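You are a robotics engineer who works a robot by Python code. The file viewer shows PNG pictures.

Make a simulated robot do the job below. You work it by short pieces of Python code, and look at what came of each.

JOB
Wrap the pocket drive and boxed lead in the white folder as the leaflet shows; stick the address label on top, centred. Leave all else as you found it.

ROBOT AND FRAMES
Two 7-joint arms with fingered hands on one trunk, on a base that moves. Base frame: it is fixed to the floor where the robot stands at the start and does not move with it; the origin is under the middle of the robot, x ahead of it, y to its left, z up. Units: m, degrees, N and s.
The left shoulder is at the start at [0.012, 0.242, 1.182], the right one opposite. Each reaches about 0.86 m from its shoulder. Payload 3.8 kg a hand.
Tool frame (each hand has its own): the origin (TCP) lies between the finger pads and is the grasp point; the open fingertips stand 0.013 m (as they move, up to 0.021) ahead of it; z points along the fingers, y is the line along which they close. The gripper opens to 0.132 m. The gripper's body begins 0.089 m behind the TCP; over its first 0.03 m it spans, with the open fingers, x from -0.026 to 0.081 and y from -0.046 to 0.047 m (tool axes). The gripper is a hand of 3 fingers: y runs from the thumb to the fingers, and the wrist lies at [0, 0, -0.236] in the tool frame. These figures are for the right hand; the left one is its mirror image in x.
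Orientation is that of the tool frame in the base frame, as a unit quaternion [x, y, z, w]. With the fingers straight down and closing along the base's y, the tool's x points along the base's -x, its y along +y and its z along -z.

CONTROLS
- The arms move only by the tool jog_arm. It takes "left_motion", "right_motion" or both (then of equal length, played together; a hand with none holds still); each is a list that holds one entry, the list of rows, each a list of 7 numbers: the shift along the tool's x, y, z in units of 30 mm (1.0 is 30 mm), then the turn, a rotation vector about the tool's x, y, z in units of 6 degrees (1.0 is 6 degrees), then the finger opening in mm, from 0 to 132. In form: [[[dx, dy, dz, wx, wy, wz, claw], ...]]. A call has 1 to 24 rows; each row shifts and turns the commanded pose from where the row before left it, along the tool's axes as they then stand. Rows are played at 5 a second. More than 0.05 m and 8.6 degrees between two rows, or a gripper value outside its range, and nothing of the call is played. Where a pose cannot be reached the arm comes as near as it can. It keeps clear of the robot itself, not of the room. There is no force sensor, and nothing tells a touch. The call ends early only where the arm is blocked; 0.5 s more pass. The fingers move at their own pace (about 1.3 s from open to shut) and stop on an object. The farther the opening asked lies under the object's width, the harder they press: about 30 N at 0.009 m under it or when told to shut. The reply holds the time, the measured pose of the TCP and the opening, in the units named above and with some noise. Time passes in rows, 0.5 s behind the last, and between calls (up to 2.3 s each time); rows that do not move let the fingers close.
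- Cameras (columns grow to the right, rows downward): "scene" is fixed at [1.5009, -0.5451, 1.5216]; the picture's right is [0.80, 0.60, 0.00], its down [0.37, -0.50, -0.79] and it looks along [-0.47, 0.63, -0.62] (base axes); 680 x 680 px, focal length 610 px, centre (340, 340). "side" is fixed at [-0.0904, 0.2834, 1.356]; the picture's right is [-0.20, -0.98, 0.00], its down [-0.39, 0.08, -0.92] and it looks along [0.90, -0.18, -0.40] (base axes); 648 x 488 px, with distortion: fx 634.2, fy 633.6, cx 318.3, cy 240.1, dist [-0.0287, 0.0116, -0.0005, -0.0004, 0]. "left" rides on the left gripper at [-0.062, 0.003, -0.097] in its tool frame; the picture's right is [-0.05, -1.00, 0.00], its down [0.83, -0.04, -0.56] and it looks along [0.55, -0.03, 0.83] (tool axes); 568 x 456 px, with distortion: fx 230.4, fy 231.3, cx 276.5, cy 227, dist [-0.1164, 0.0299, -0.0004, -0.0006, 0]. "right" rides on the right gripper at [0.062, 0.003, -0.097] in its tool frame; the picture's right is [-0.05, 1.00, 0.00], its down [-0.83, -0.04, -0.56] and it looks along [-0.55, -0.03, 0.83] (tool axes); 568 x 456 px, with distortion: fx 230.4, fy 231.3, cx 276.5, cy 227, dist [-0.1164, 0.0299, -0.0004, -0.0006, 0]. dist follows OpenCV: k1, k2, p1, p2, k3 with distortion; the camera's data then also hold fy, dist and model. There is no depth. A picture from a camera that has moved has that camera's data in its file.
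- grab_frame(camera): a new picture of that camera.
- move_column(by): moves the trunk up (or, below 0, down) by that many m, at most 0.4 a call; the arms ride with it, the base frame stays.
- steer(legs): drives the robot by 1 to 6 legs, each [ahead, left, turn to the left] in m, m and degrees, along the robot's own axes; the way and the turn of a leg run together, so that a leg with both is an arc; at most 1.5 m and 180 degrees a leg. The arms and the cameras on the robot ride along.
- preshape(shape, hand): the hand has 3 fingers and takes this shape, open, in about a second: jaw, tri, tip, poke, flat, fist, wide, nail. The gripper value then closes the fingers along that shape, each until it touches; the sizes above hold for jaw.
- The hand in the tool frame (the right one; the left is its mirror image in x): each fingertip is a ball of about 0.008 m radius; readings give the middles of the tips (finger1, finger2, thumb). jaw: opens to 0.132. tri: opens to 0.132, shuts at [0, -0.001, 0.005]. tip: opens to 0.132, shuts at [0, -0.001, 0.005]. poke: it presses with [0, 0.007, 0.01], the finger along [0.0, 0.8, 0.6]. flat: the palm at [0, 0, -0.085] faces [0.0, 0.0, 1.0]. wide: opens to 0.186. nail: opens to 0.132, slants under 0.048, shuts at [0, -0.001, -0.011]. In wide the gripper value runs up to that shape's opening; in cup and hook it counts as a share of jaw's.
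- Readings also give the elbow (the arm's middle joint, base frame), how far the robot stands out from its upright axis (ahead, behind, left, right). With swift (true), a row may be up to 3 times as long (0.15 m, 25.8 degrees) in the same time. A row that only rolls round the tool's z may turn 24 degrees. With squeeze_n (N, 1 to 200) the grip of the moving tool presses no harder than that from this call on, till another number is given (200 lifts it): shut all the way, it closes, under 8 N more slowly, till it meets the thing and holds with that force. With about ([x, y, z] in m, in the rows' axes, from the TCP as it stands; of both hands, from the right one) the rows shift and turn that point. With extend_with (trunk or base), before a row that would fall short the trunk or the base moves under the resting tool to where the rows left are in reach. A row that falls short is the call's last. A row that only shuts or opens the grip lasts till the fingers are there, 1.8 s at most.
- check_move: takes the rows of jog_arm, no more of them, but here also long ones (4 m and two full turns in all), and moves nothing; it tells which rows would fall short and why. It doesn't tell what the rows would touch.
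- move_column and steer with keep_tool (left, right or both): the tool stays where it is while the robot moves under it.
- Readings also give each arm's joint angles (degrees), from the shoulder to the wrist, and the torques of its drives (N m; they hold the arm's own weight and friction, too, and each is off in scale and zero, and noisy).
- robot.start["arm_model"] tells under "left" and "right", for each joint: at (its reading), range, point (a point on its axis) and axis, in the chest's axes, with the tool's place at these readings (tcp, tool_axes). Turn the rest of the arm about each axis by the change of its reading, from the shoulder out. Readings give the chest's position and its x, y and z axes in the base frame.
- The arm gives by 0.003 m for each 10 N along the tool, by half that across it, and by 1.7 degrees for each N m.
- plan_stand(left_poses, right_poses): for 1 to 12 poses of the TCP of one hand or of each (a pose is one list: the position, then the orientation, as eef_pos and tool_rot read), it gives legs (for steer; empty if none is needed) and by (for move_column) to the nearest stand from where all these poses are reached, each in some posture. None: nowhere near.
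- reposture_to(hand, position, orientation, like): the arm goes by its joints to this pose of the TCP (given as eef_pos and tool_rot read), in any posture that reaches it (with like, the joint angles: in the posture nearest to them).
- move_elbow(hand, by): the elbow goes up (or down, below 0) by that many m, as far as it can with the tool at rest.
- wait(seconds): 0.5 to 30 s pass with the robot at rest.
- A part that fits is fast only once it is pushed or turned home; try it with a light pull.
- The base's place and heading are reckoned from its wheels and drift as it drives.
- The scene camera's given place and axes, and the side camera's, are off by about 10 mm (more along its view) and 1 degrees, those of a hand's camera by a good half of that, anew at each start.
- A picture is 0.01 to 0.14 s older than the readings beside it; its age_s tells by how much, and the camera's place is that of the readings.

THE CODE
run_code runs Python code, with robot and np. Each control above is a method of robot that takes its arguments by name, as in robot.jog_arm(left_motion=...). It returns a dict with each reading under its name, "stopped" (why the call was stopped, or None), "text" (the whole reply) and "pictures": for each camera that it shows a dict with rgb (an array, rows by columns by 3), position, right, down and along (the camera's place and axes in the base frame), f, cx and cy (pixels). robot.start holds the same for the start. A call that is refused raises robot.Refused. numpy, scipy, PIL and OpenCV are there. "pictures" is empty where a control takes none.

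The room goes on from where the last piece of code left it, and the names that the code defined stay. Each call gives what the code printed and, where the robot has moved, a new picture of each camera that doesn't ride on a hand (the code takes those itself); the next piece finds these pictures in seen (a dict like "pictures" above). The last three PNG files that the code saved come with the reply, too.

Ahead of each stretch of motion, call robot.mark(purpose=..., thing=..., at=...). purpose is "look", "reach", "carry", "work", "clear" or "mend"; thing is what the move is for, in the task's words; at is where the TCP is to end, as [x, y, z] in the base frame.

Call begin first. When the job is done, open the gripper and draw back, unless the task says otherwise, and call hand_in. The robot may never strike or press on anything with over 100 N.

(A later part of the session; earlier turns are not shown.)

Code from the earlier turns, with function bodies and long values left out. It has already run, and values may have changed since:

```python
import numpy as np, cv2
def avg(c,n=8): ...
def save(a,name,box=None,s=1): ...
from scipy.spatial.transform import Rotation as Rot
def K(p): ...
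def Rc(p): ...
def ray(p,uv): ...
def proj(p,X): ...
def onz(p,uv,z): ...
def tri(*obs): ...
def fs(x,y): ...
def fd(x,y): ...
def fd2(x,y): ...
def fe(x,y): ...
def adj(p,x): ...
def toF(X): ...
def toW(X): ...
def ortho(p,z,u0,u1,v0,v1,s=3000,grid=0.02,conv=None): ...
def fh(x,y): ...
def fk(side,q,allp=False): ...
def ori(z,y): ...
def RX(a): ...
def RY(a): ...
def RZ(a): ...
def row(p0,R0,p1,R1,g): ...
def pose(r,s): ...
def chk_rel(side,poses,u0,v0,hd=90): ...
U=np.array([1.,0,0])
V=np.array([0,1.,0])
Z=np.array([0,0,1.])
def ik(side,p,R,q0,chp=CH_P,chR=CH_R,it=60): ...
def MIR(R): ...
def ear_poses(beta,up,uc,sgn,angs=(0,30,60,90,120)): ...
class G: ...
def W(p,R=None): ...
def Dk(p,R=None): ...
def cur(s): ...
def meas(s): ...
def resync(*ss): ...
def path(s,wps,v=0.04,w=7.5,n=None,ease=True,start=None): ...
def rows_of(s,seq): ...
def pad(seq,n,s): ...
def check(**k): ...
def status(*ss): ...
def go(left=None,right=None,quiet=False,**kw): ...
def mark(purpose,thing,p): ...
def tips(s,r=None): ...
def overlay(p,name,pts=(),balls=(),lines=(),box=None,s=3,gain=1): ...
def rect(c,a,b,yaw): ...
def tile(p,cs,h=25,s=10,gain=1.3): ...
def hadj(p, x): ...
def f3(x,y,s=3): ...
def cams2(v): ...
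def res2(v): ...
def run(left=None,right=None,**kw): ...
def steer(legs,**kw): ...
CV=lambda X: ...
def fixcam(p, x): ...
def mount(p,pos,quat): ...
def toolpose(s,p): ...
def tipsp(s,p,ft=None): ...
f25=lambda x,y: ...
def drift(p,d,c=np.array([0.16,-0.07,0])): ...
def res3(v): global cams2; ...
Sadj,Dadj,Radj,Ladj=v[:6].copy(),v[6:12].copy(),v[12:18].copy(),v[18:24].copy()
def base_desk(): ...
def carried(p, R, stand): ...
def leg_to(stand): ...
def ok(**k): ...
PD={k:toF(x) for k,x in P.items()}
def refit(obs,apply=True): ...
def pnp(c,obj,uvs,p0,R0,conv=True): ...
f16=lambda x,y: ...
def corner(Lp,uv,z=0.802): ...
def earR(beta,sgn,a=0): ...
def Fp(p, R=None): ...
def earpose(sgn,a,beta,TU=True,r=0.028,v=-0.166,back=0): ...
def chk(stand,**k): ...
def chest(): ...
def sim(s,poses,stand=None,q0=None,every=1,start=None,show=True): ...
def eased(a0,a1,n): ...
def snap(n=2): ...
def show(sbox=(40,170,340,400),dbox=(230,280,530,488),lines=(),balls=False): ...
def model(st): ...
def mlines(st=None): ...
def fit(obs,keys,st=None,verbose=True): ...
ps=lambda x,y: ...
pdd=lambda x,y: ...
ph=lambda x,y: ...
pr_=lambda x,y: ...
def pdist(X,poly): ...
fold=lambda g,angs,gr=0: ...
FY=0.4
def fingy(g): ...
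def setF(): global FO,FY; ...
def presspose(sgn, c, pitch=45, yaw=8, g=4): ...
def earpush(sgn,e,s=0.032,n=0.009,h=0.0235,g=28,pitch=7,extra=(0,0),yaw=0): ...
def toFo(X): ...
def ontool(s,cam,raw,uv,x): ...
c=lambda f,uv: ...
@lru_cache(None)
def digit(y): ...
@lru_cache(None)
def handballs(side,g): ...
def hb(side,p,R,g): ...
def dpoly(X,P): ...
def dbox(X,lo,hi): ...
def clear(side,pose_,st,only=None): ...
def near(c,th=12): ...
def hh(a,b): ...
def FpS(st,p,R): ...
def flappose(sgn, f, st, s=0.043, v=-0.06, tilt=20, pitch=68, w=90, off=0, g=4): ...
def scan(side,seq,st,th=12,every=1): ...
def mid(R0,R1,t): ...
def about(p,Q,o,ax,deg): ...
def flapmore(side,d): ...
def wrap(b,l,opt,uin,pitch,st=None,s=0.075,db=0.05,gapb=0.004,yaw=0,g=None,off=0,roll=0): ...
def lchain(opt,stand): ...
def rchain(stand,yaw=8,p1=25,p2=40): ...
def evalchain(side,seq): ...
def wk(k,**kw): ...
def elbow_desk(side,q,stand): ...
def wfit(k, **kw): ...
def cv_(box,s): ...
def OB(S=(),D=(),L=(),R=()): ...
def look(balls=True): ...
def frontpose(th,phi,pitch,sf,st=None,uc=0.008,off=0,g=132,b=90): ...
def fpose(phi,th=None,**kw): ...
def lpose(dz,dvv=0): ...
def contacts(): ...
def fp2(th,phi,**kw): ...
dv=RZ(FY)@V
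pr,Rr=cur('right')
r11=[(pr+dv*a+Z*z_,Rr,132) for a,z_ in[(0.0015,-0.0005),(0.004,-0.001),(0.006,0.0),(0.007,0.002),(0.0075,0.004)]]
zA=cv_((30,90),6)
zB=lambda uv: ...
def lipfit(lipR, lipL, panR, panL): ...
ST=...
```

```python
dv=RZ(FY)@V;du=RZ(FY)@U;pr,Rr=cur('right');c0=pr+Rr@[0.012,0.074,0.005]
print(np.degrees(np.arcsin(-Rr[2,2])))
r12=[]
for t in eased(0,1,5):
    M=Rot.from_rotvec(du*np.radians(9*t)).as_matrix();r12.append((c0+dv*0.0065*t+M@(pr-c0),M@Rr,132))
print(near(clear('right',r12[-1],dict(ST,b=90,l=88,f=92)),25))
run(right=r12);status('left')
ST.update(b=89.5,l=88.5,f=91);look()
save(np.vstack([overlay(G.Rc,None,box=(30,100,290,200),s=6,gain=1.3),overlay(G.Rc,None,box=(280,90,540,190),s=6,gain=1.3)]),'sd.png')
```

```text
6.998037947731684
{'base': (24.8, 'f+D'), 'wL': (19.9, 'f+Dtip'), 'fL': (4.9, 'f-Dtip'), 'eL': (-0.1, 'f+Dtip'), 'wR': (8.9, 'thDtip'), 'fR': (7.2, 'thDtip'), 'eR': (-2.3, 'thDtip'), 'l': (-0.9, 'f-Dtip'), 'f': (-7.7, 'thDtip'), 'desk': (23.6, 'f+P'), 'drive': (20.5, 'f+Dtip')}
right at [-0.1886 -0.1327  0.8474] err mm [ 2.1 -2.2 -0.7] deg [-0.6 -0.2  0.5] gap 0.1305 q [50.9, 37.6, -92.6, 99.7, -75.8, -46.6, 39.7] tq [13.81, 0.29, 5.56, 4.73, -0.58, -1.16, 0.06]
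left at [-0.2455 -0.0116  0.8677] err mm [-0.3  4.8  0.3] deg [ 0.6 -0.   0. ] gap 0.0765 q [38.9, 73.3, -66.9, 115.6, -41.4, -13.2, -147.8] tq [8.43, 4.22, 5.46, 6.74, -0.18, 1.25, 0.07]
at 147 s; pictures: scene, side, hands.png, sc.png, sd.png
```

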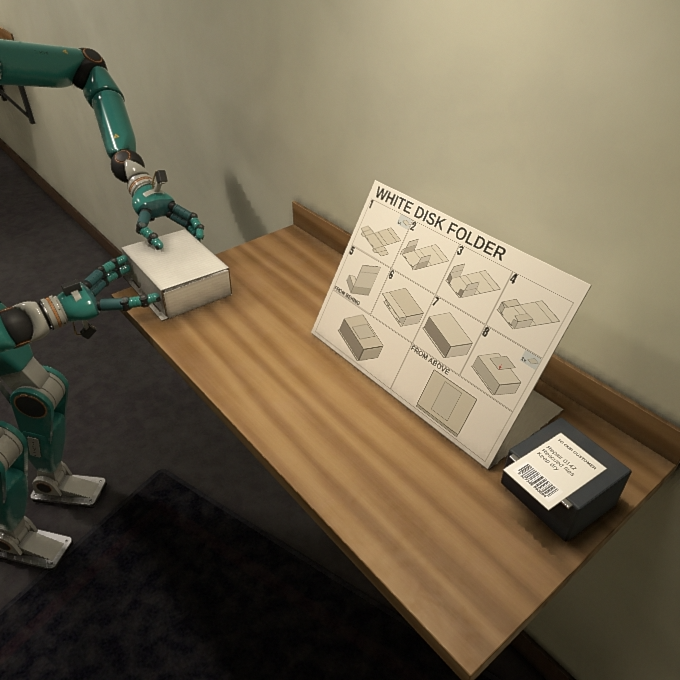

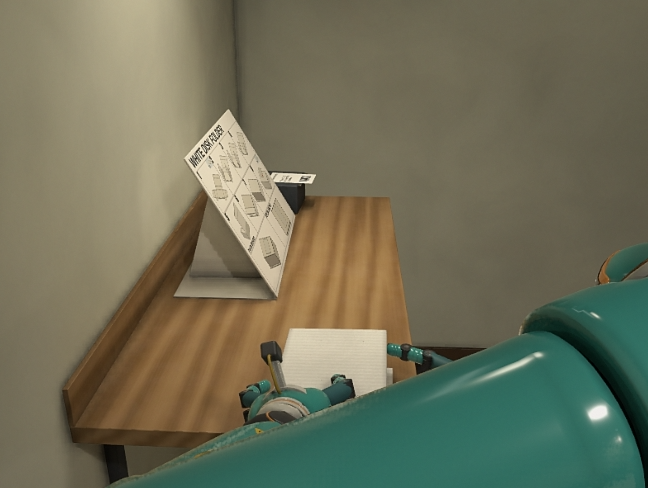

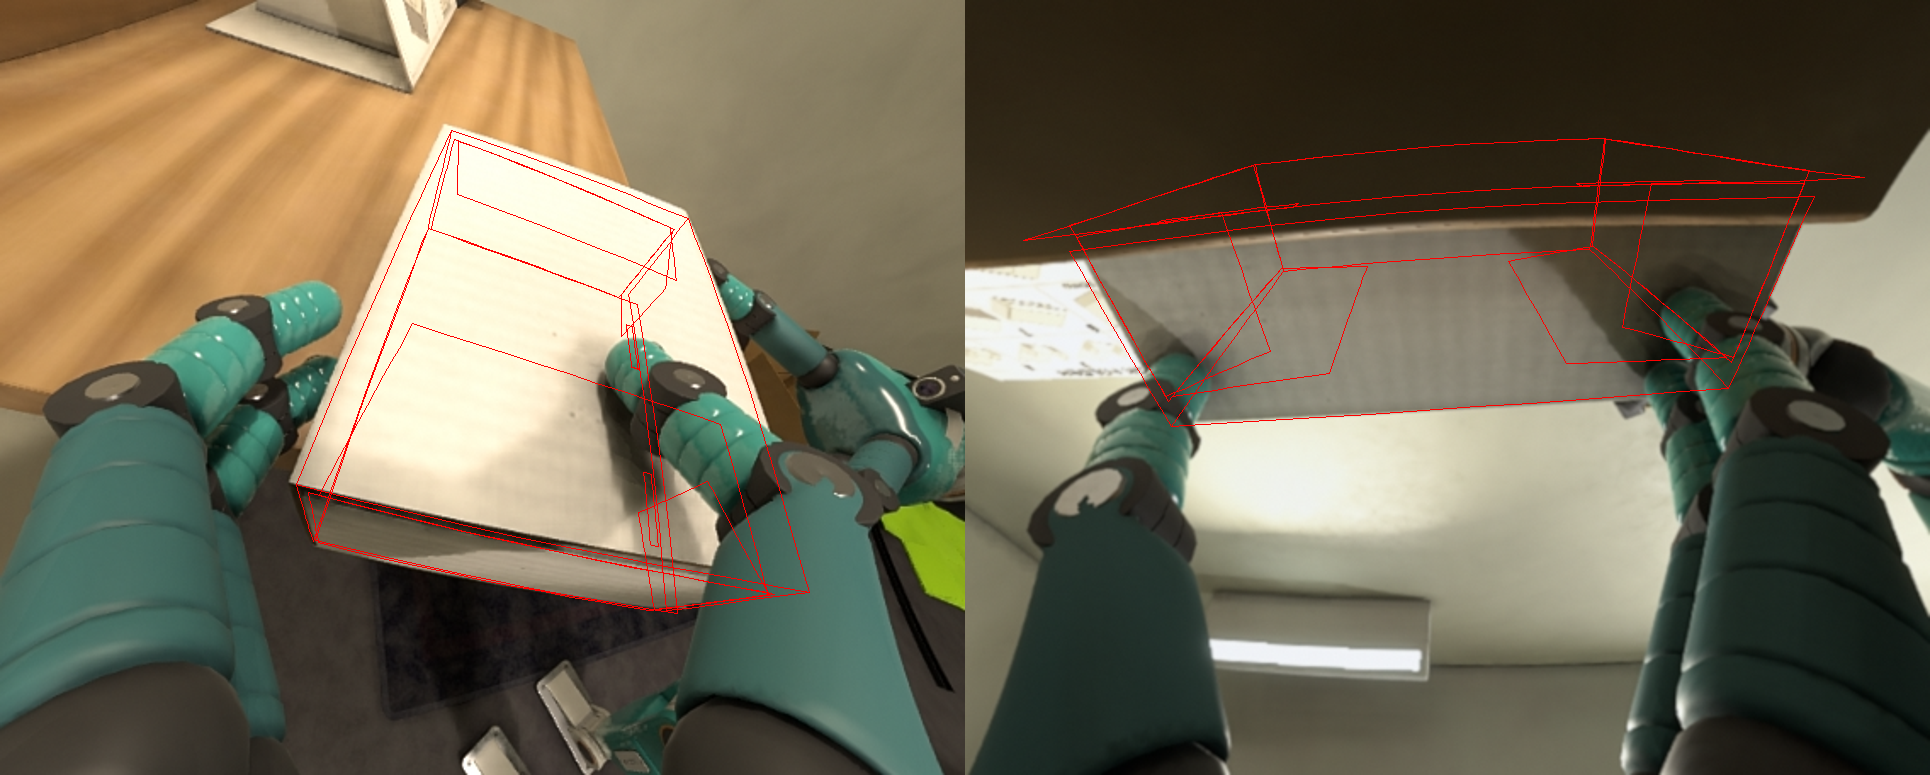

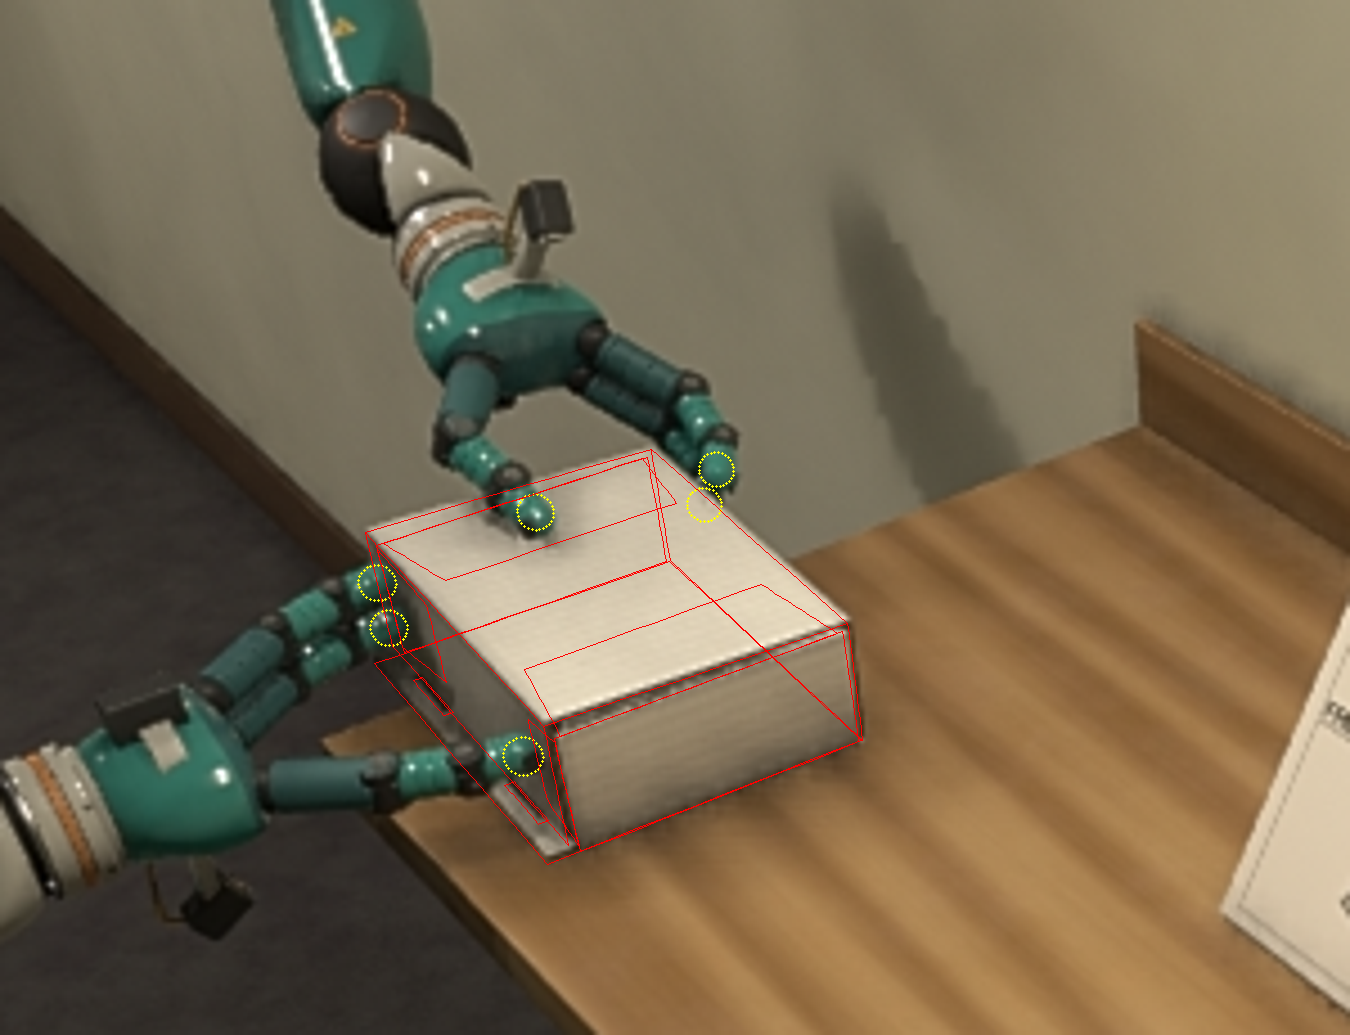

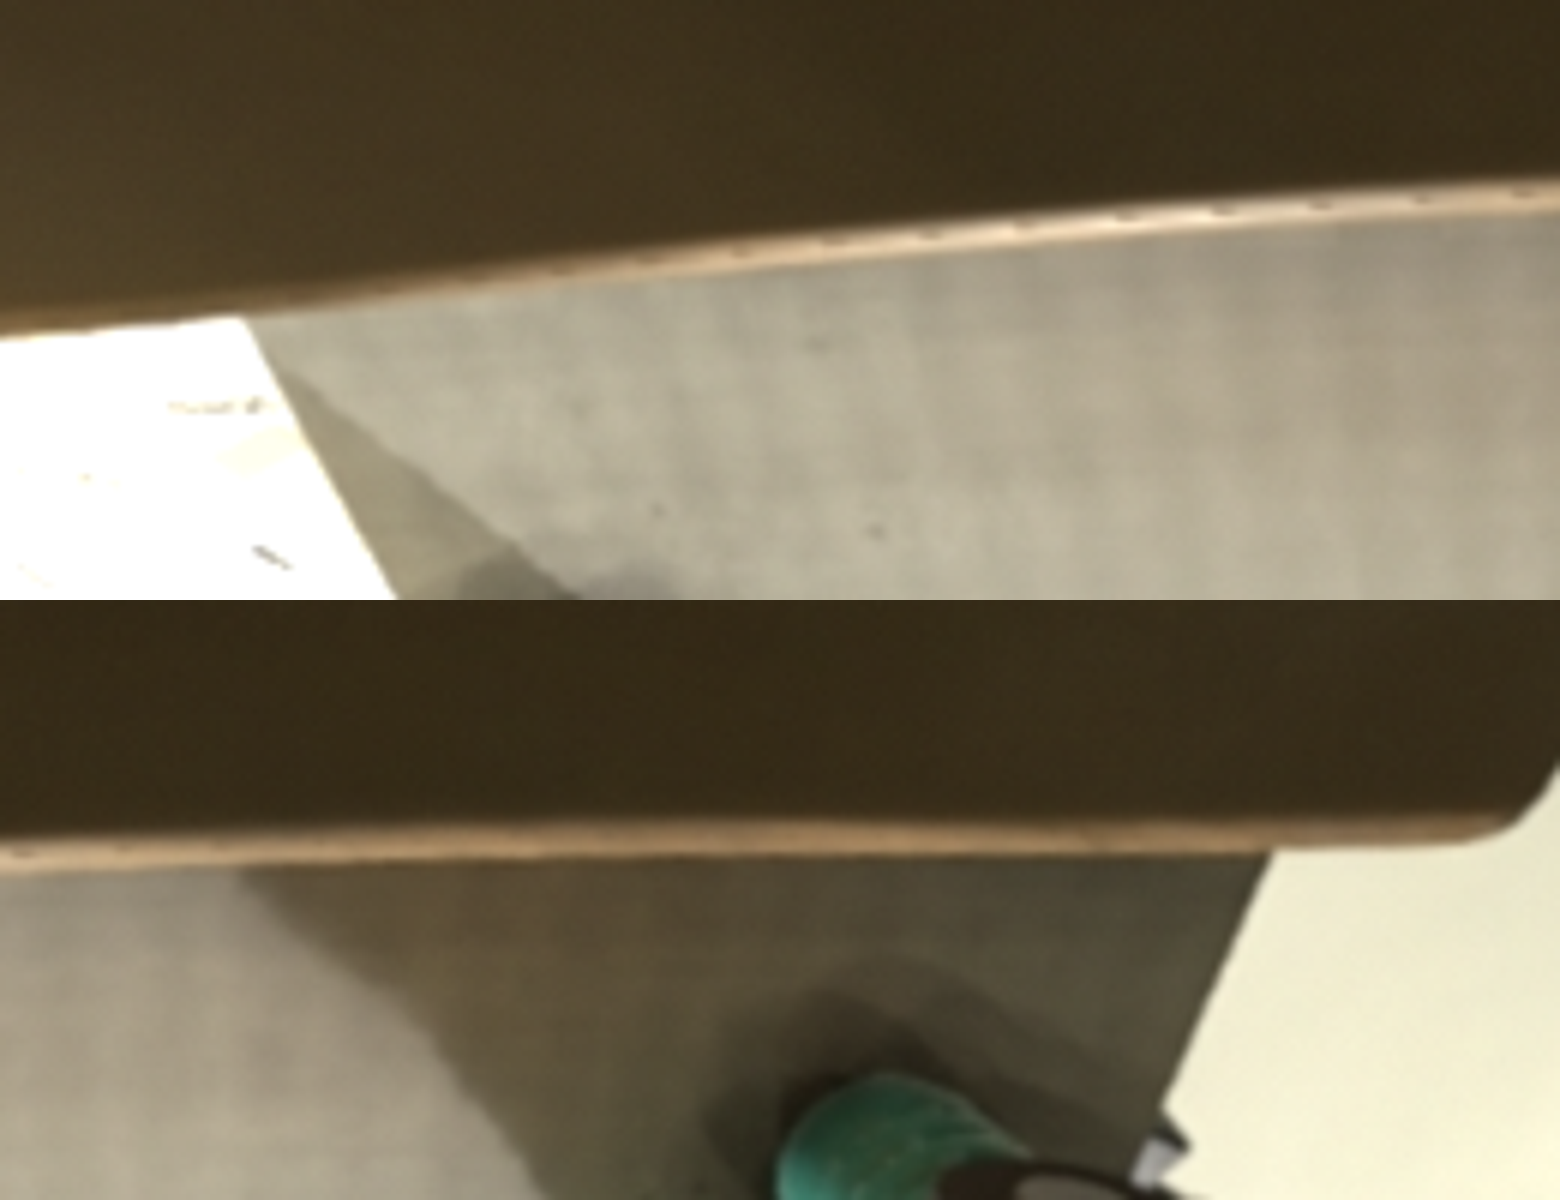

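```python
def sz(box=(112,262,182,328),n=12,s=11,lines=None,gain=1.25):
    G.S=avg('scene',n);G.Sc=fixcam(G.S,Sadj)
    save(np.hstack([overlay(G.Sc,None,box=box,s=s,gain=gain),overlay(G.Sc,None,lines=lines or mlines(),box=box,s=s,gain=gain)]),'sc.png')
sz()
```

```text
at 147 s; pictures: sc.png
```

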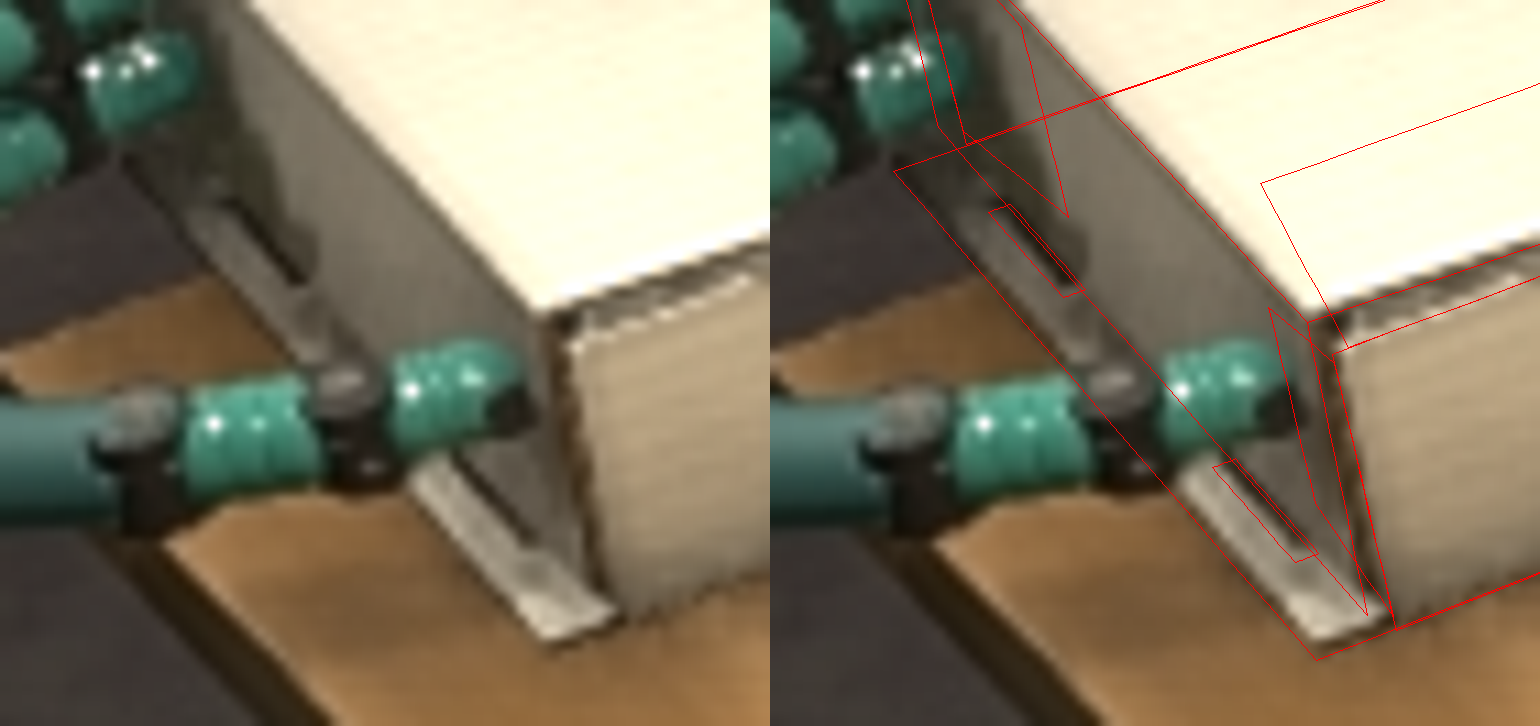

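```python
pr,Rr=cur('right')
T_=eased(0,1,6)
r13=[(pr-Z*0.0055*t+dv*0.0005*t,Rr,132) for t in T_];l13=[lpose(-0.012*t,-0.002) for t in T_]
mark('work','tabs of the front panel',r13[-1][0])
run(left=l13,right=r13)
ST.update(b=90,l=90,f=90);look();contacts();sz()
```

```text
left at [-0.243  -0.0148  0.8684] err mm [2.4 4.6 7. ] deg [-1.1 -0.7  0. ] gap 0.075 q [40.3, 72.8, -70.1, 116.9, -43.1, -18.5, -152.3] tq [3.89, 3.12, 0.75, 4.98, -0.48, 2.18, -0.84]
right at [-0.1902 -0.1339  0.8428] err mm [ 0.5 -4.   0.2] deg [-0.5 -0.3  0.5] gap 0.1314 q [50.4, 37.0, -92.8, 98.5, -76.8, -46.7, 40.5] tq [14.51, 0.11, 6.5, 4.14, -0.49, -0.93, 0.11]
left [[-0.0493, 0.0122, 0.0708], [-0.0574, 0.0091, 0.049], [-0.043, -0.0806, 0.0719]]
right [[-0.067, -0.1469, 0.0299], [-0.0686, -0.1479, 0.0533], [0.0824, -0.1467, 0.0424]]
s_f [0.0326 0.0092 0.0201] gap [-0.0036 -0.0026 -0.0038] tab tip [ 0.0975 -0.141  -0.0025]
at 149 s; pictures: scene, side, hands.png, sd.png, sc.png
```

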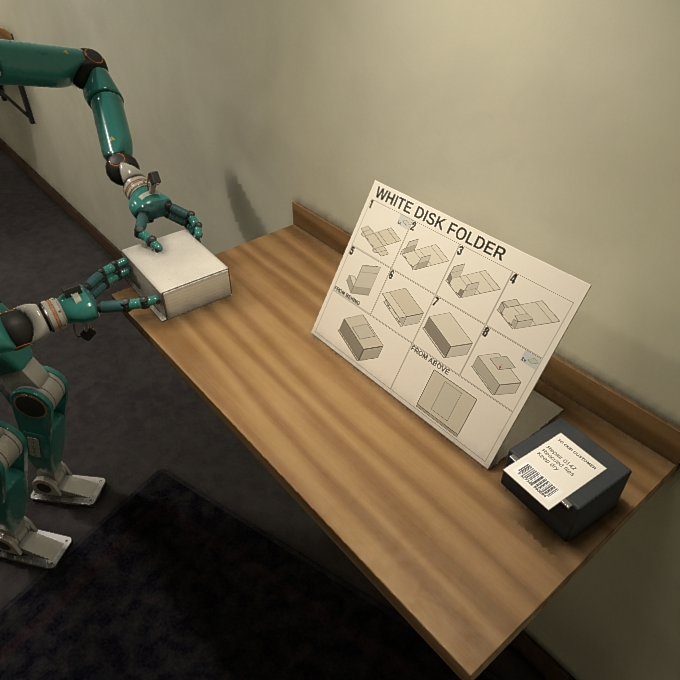

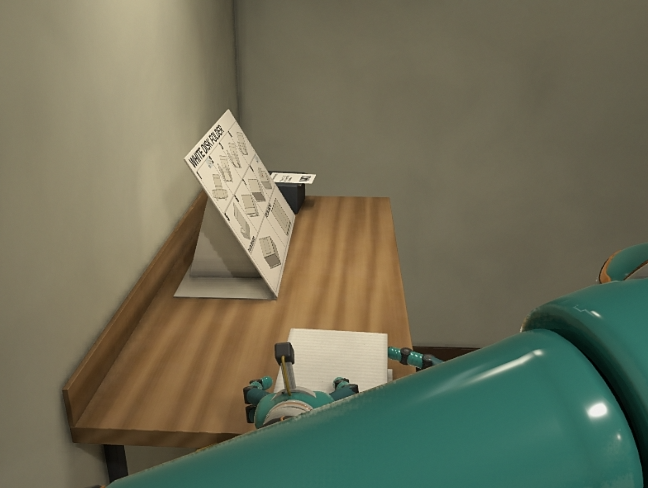

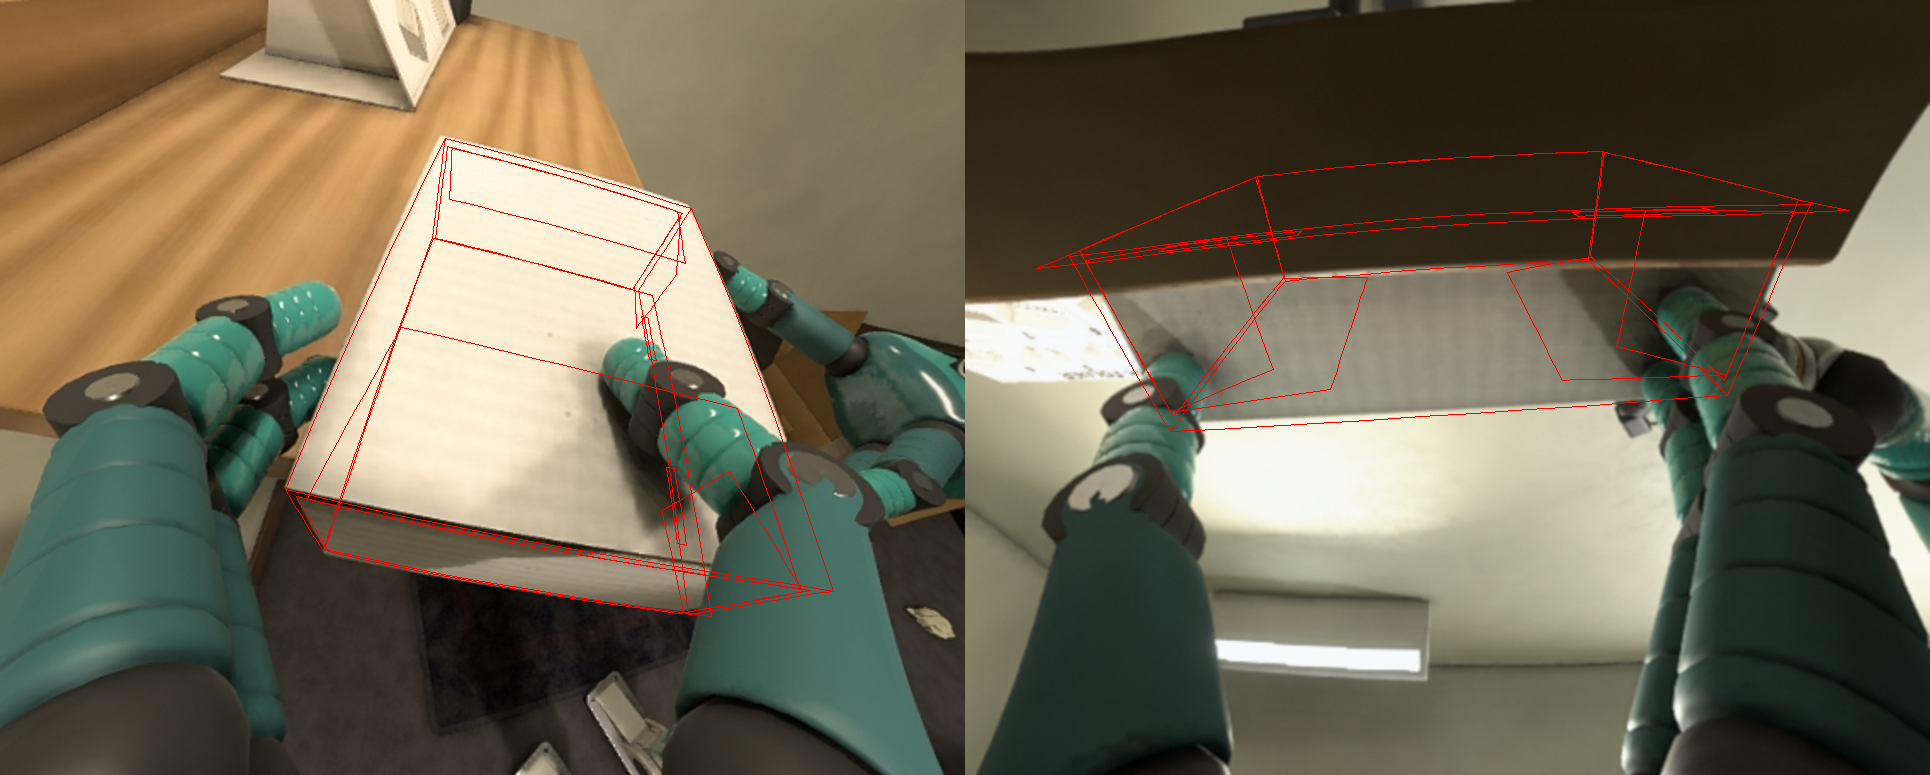

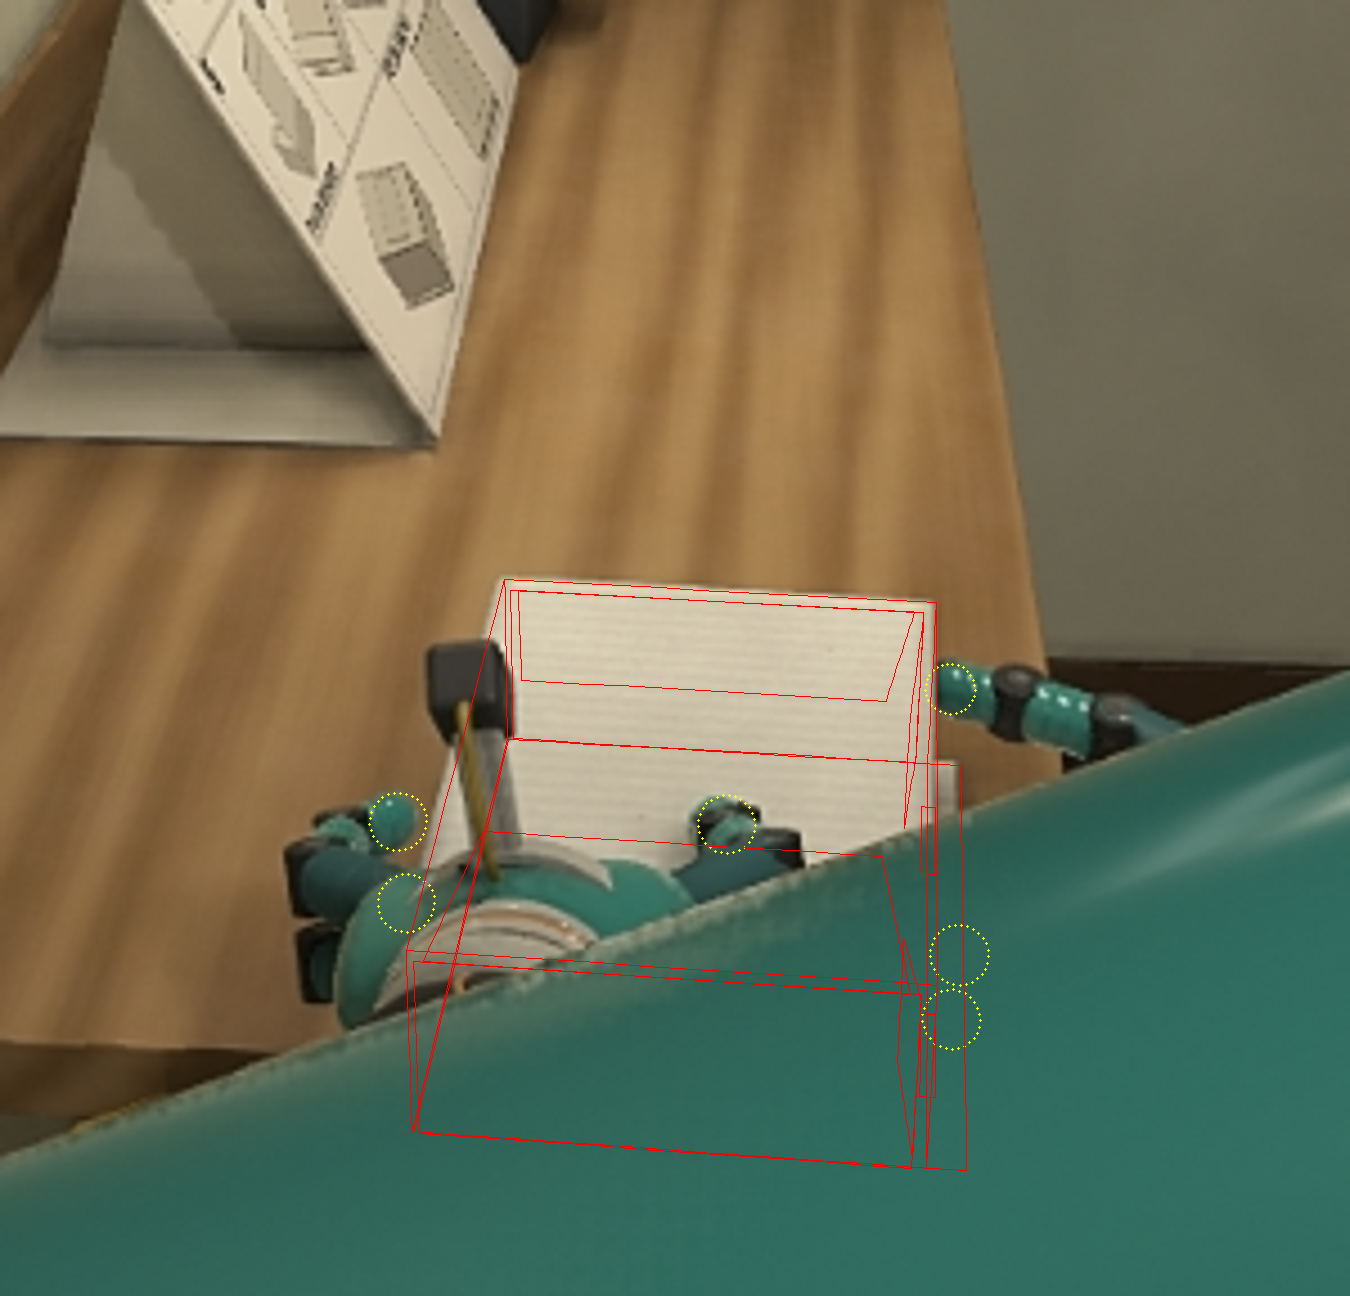

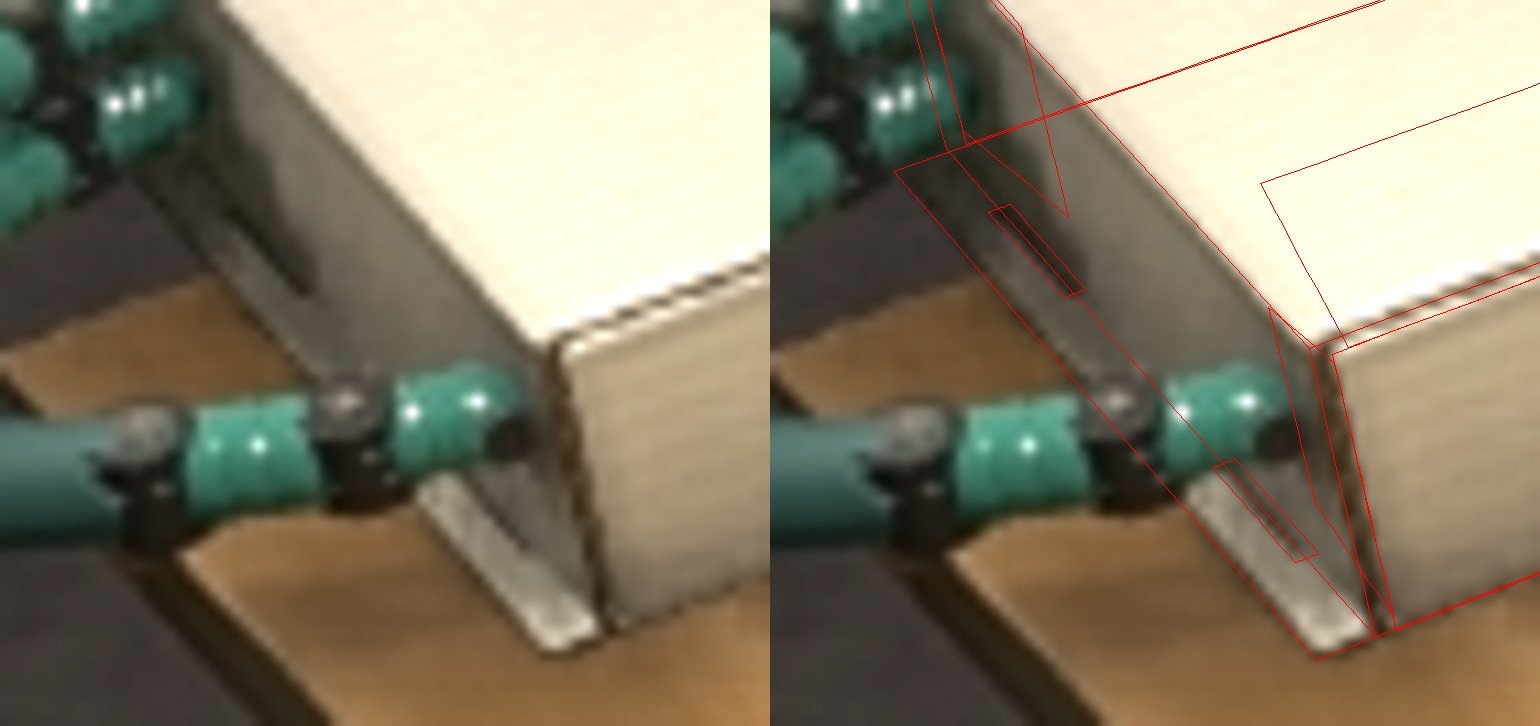

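```python
pr,Rr=cur('right');Q1=RZ(FY)@RX(-28)@ori(V,-U)
r14=path('right',[(pr-dv*0.012,Rr,132),(pr-dv*0.026+Z*0.012,mid(Rr,Q1,0.4),132),(pr-dv*0.024+Z*0.034,Q1,132)],v=0.01)
print(len(r14))
mark('clear','front panel of the folder',r14[-1][0])
run(right=r14);status('left')
look()
save(np.vstack([overlay(G.Rc,None,box=(50,90,310,190),s=6,gain=1.3),overlay(G.Rc,None,box=(260,70,520,170),s=6,gain=1.3)]),'sd.png');sz()
```

```text
7
right at [-0.1916 -0.1551  0.8792] err mm [ 0.2 -1.2  2.6] deg [-0.2  0.   0.3] gap 0.132 q [74.8, 46.0, -99.4, 123.0, -11.6, -48.0, 5.7] tq [13.97, 3.94, 3.97, 2.44, -0.3, -0.1, 0.02]
left at [-0.244  -0.0209  0.8679] err mm [ 1.4 -1.6  6.5] deg [-1.2 -0.4 -0.1] gap 0.076 q [41.1, 72.7, -71.4, 117.7, -41.9, -19.6, -153.4] tq [3.1, 8.04, 1.4, -0.66, 0.07, 0.09, -0.71]
at 151 s; pictures: scene, side, hands.png, sd.png, sc.png
```

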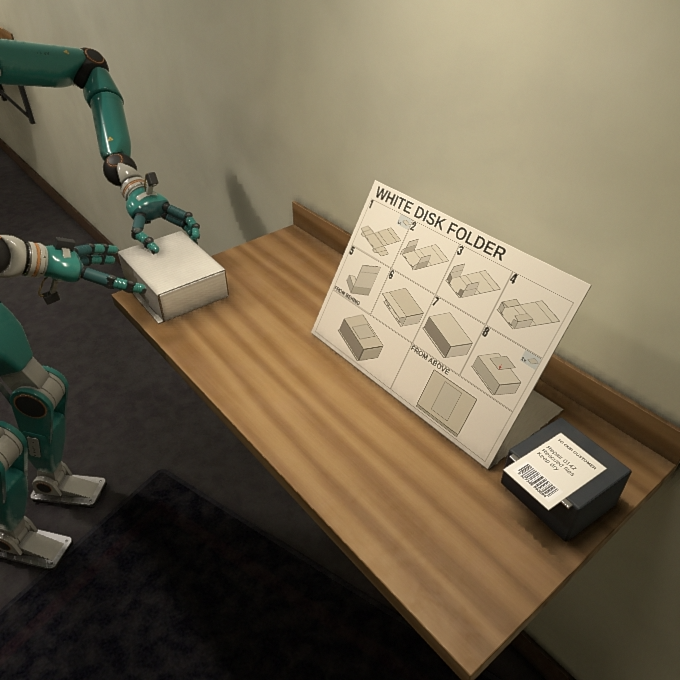

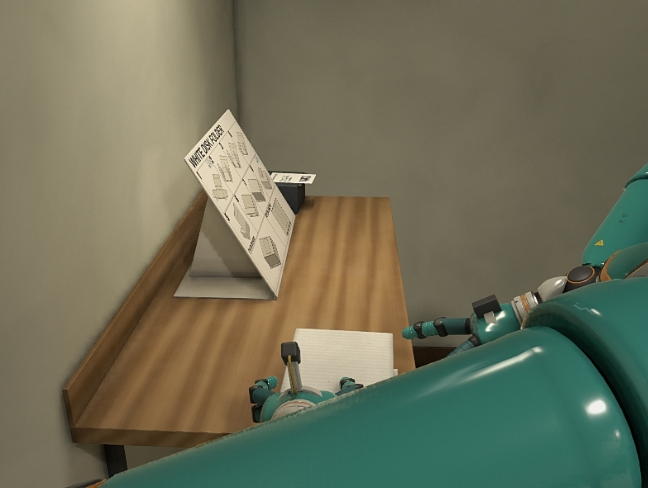

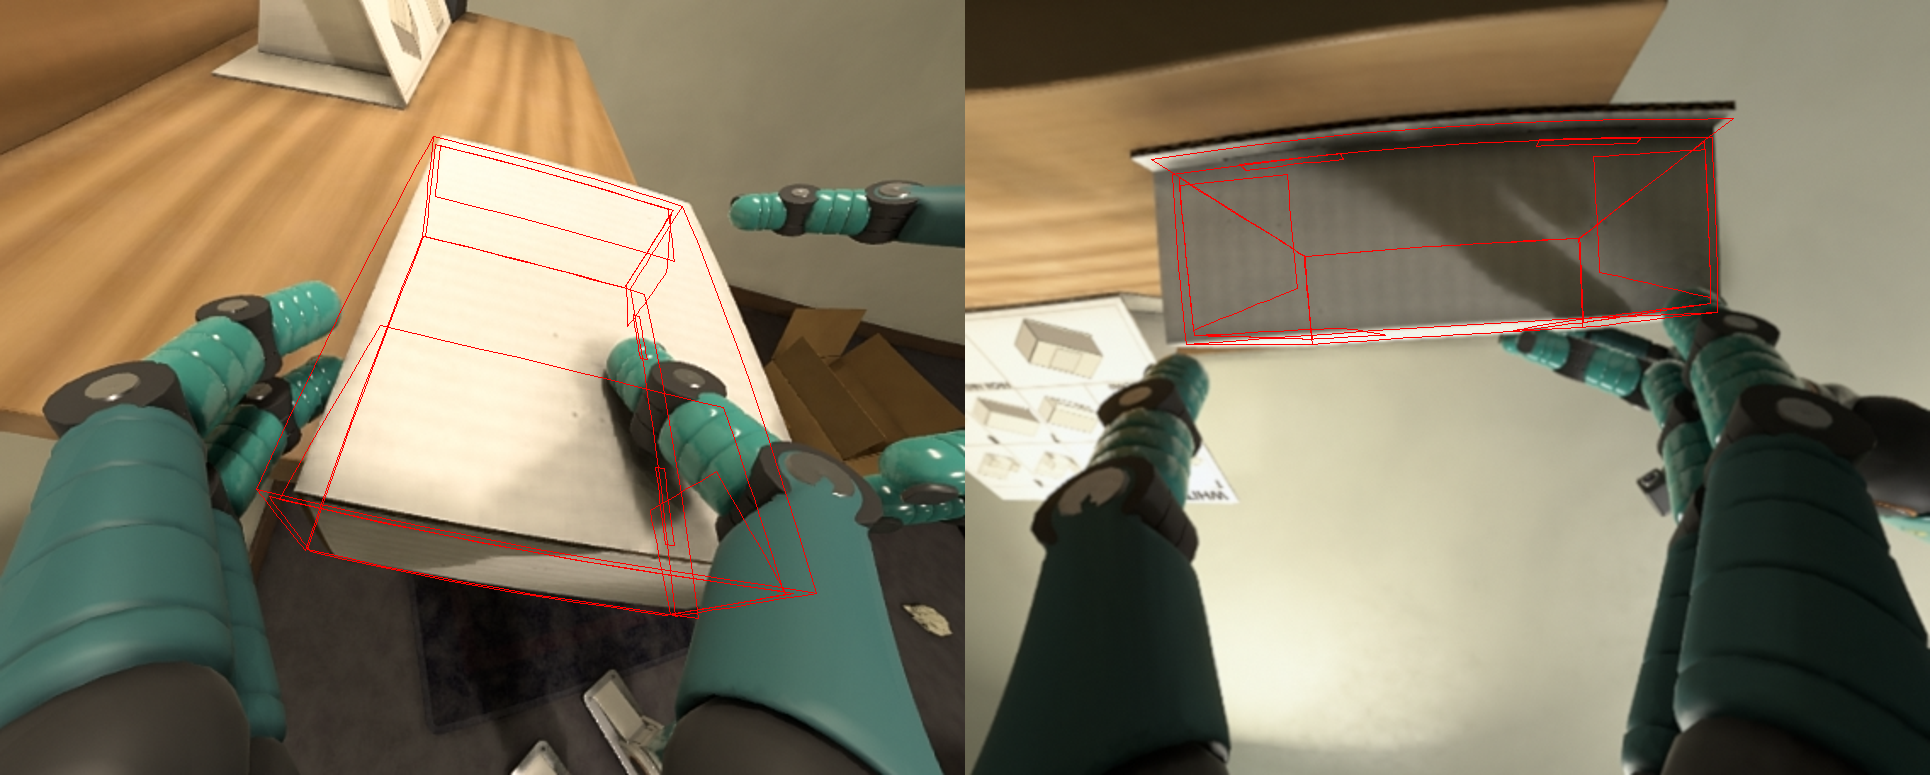

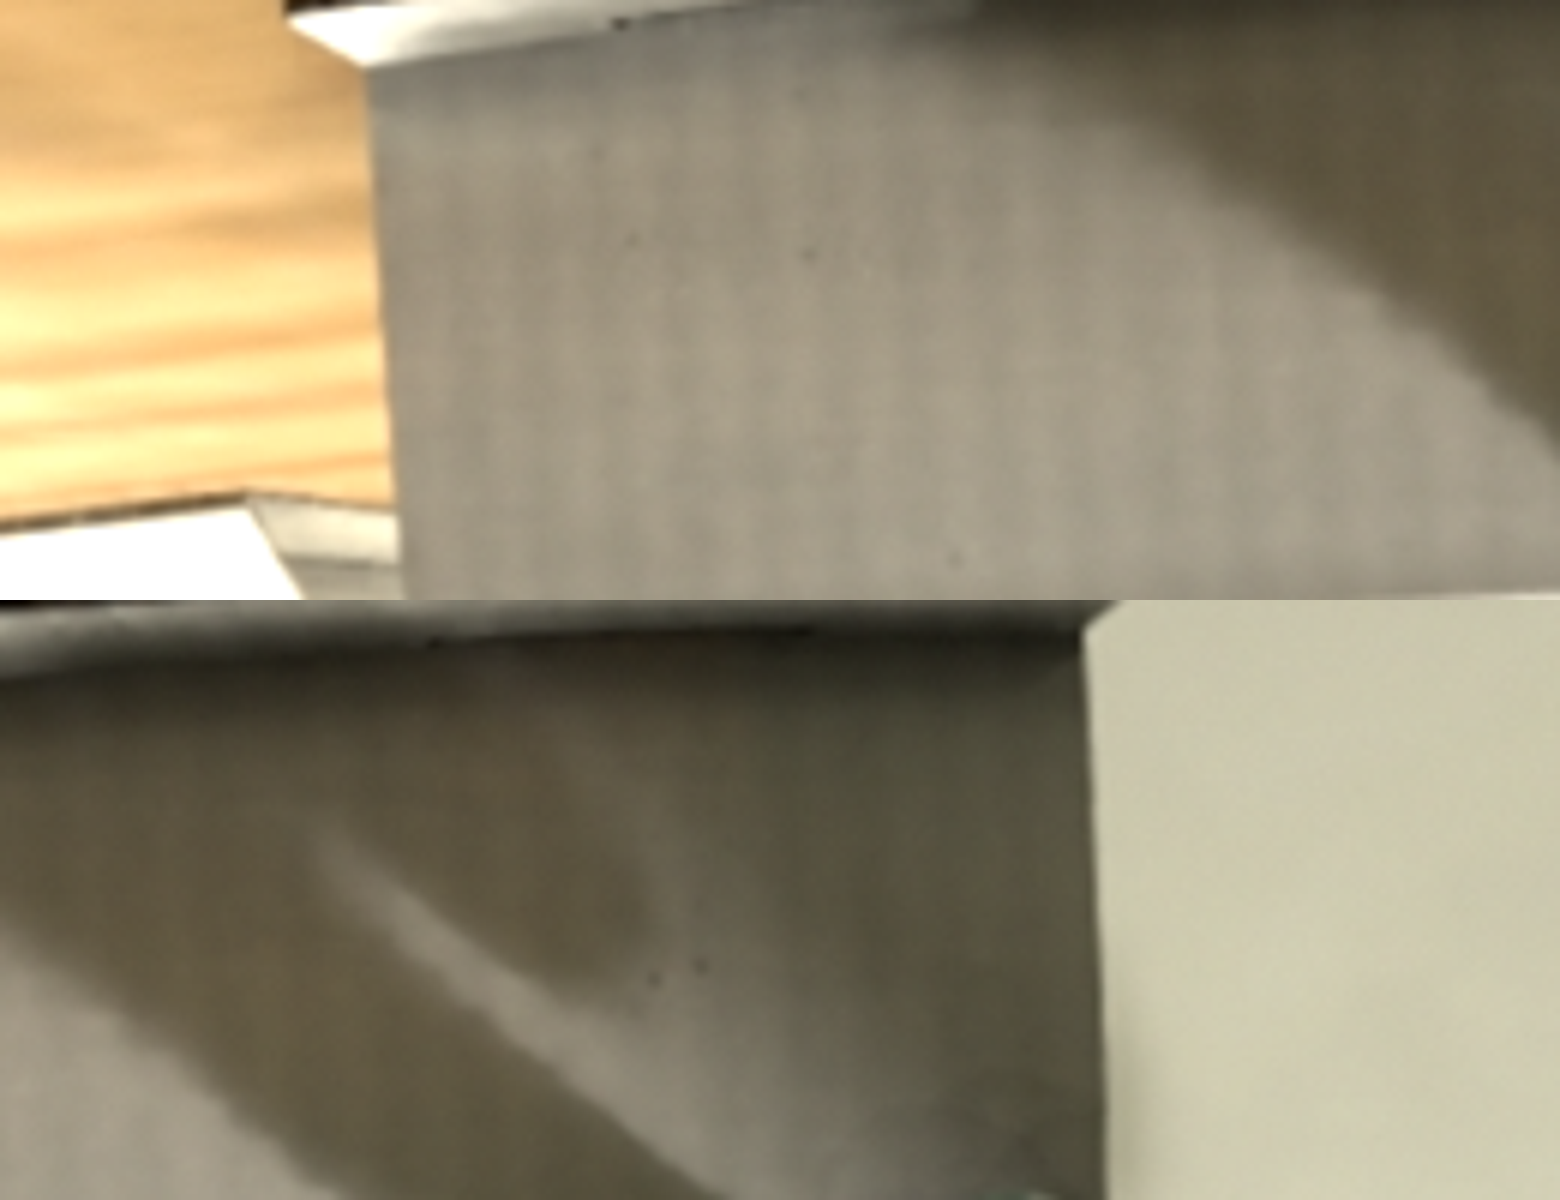

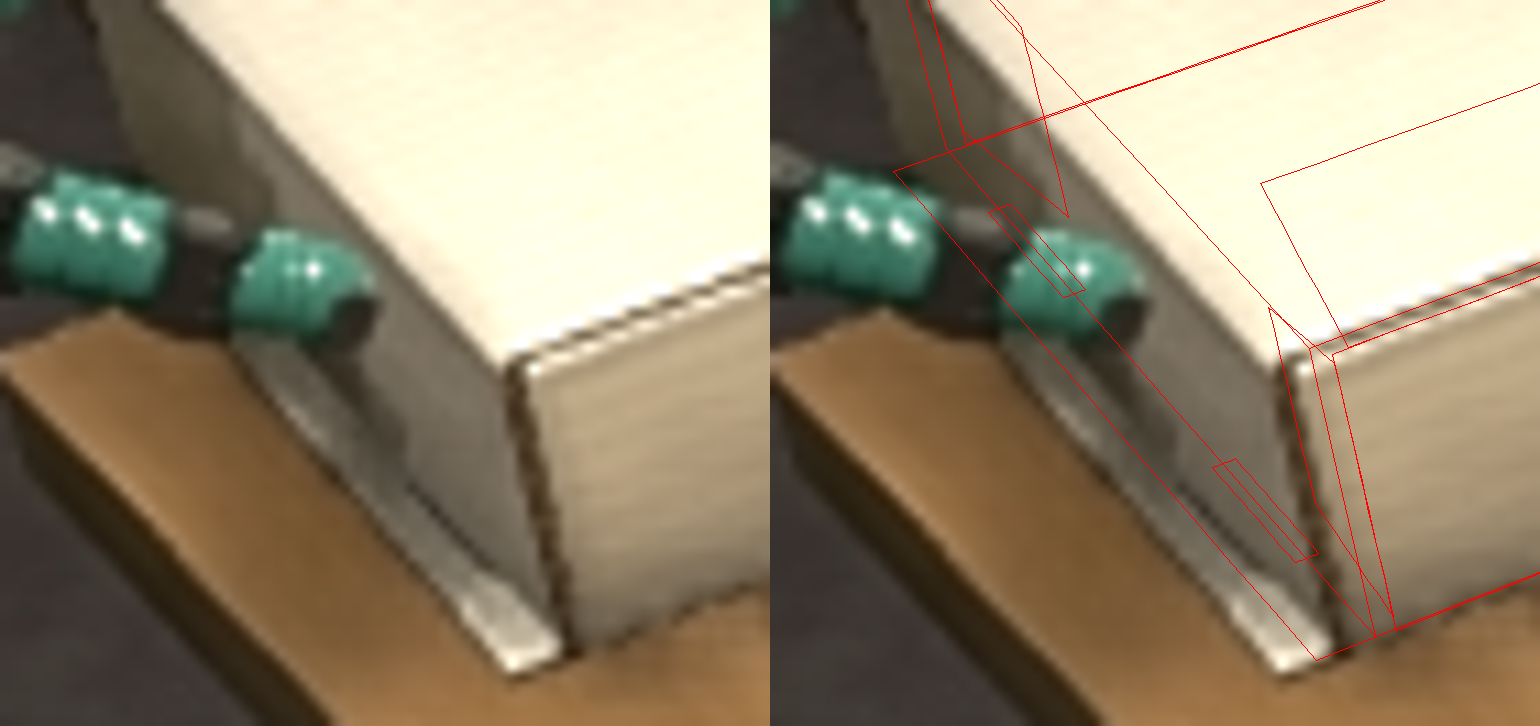

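```python
G.S=avg('scene',16);G.Sc=fixcam(G.S,Sadj)
print({k:np.round(v,4) for k,v in PD.items()})
a=overlay(G.Sc,None,pts=[W(PD[k]) for k in('lab1','lab2','lab3')],box=(490,410,640,550),s=6.5)
b=overlay(G.Sc,None,box=(400,320,560,460),s=6.5)
save(np.hstack([a,b]),'sc.png')
G.D=avg('side',12);G.Dc=fixcam(G.D,Dadj);overlay(G.Dc,'sd.png',pts=[W(PD[k]) for k in('lab1','lab2','lab3')],box=(255,160,335,225),s=14)
```

```text
{'Ntop_f': array([-0.2116, -0.1253,  0.8021]), 'Ntop_b': array([-0.2117, -0.0122,  0.802 ]), 'Nwall_b': array([-0.1574, -0.0008,  0.8021]), 'Nbase_b': array([-0.0981,  0.0006,  0.8022]), 'Near_t': array([-0.143 , -0.178 ,  0.8022]), 'Near_b': array([-0.1007, -0.1776,  0.8021]), 'Nbase_f': array([-0.097 , -0.1517,  0.8022]), 'Fbase_f': array([ 0.0959, -0.1514,  0.8021]), 'Fear_b': array([ 0.1001, -0.1776,  0.8022]), 'Fear_t': array([ 0.143 , -0.1773,  0.8022]), 'Ftop_f': array([ 0.211 , -0.125 ,  0.8023]), 'Ftop_b': array([ 0.2103, -0.0116,  0.8023]), 'Fwall_b': array([ 0.156 , -0.0007,  0.802 ]), 'Fbase_b': array([ 0.0981, -0.0006,  0.8021]), 'Nend': array([-0.0983,  0.2658,  0.8023]), 'desk_nf': array([-0.2518, -0.174 ,  0.7996]), 'desk_ff': array([ 0.7133, -0.1748,  0.7996]), 'lf_tl': array([0.1132, 0.2134, 1.0651]), 'lf_tr': array([0.5353, 0.2156, 1.0658]), 'lf_bl': array([0.1175, 0.0619, 0.8041]), 'lead1': array([ 0.4542, -0.0501,  0.8143]), 'lead2': array([ 0.481 , -0.0063,  0.814 ]), 'lead3': array([ 0.5723, -0.0613,  0.8153]), 'lead4': array([ 0.545 , -0.1074,  0.8164]), 'lab1': array([0.5808, 0.0268, 0.8753]), 'lab2': array([0.6567, 0.0203, 0.8761]), 'lab3': array([0.667 , 0.1345, 0.8758]), 'dl1': array([-0.1715,  0.1805,  0.8191]), 'dl2': array([-0.1748,  0.1099,  0.8192]), 'dl3': array([-0.2058,  0.1104,  0.8192]), 'dl4': array([-0.2019,  0.1818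,  0.8194]), 'e1': array([-0.1699,  0.2522,  0.821 ]), 'e2': array([-0.1688,  0.1824,  0.8209]), 'e3': array([-0.1989,  0.1822,  0.8213]), 'e4': array([-0.1994,  0.2518,  0.823 ])}
at 151 s; pictures: sd.png
```

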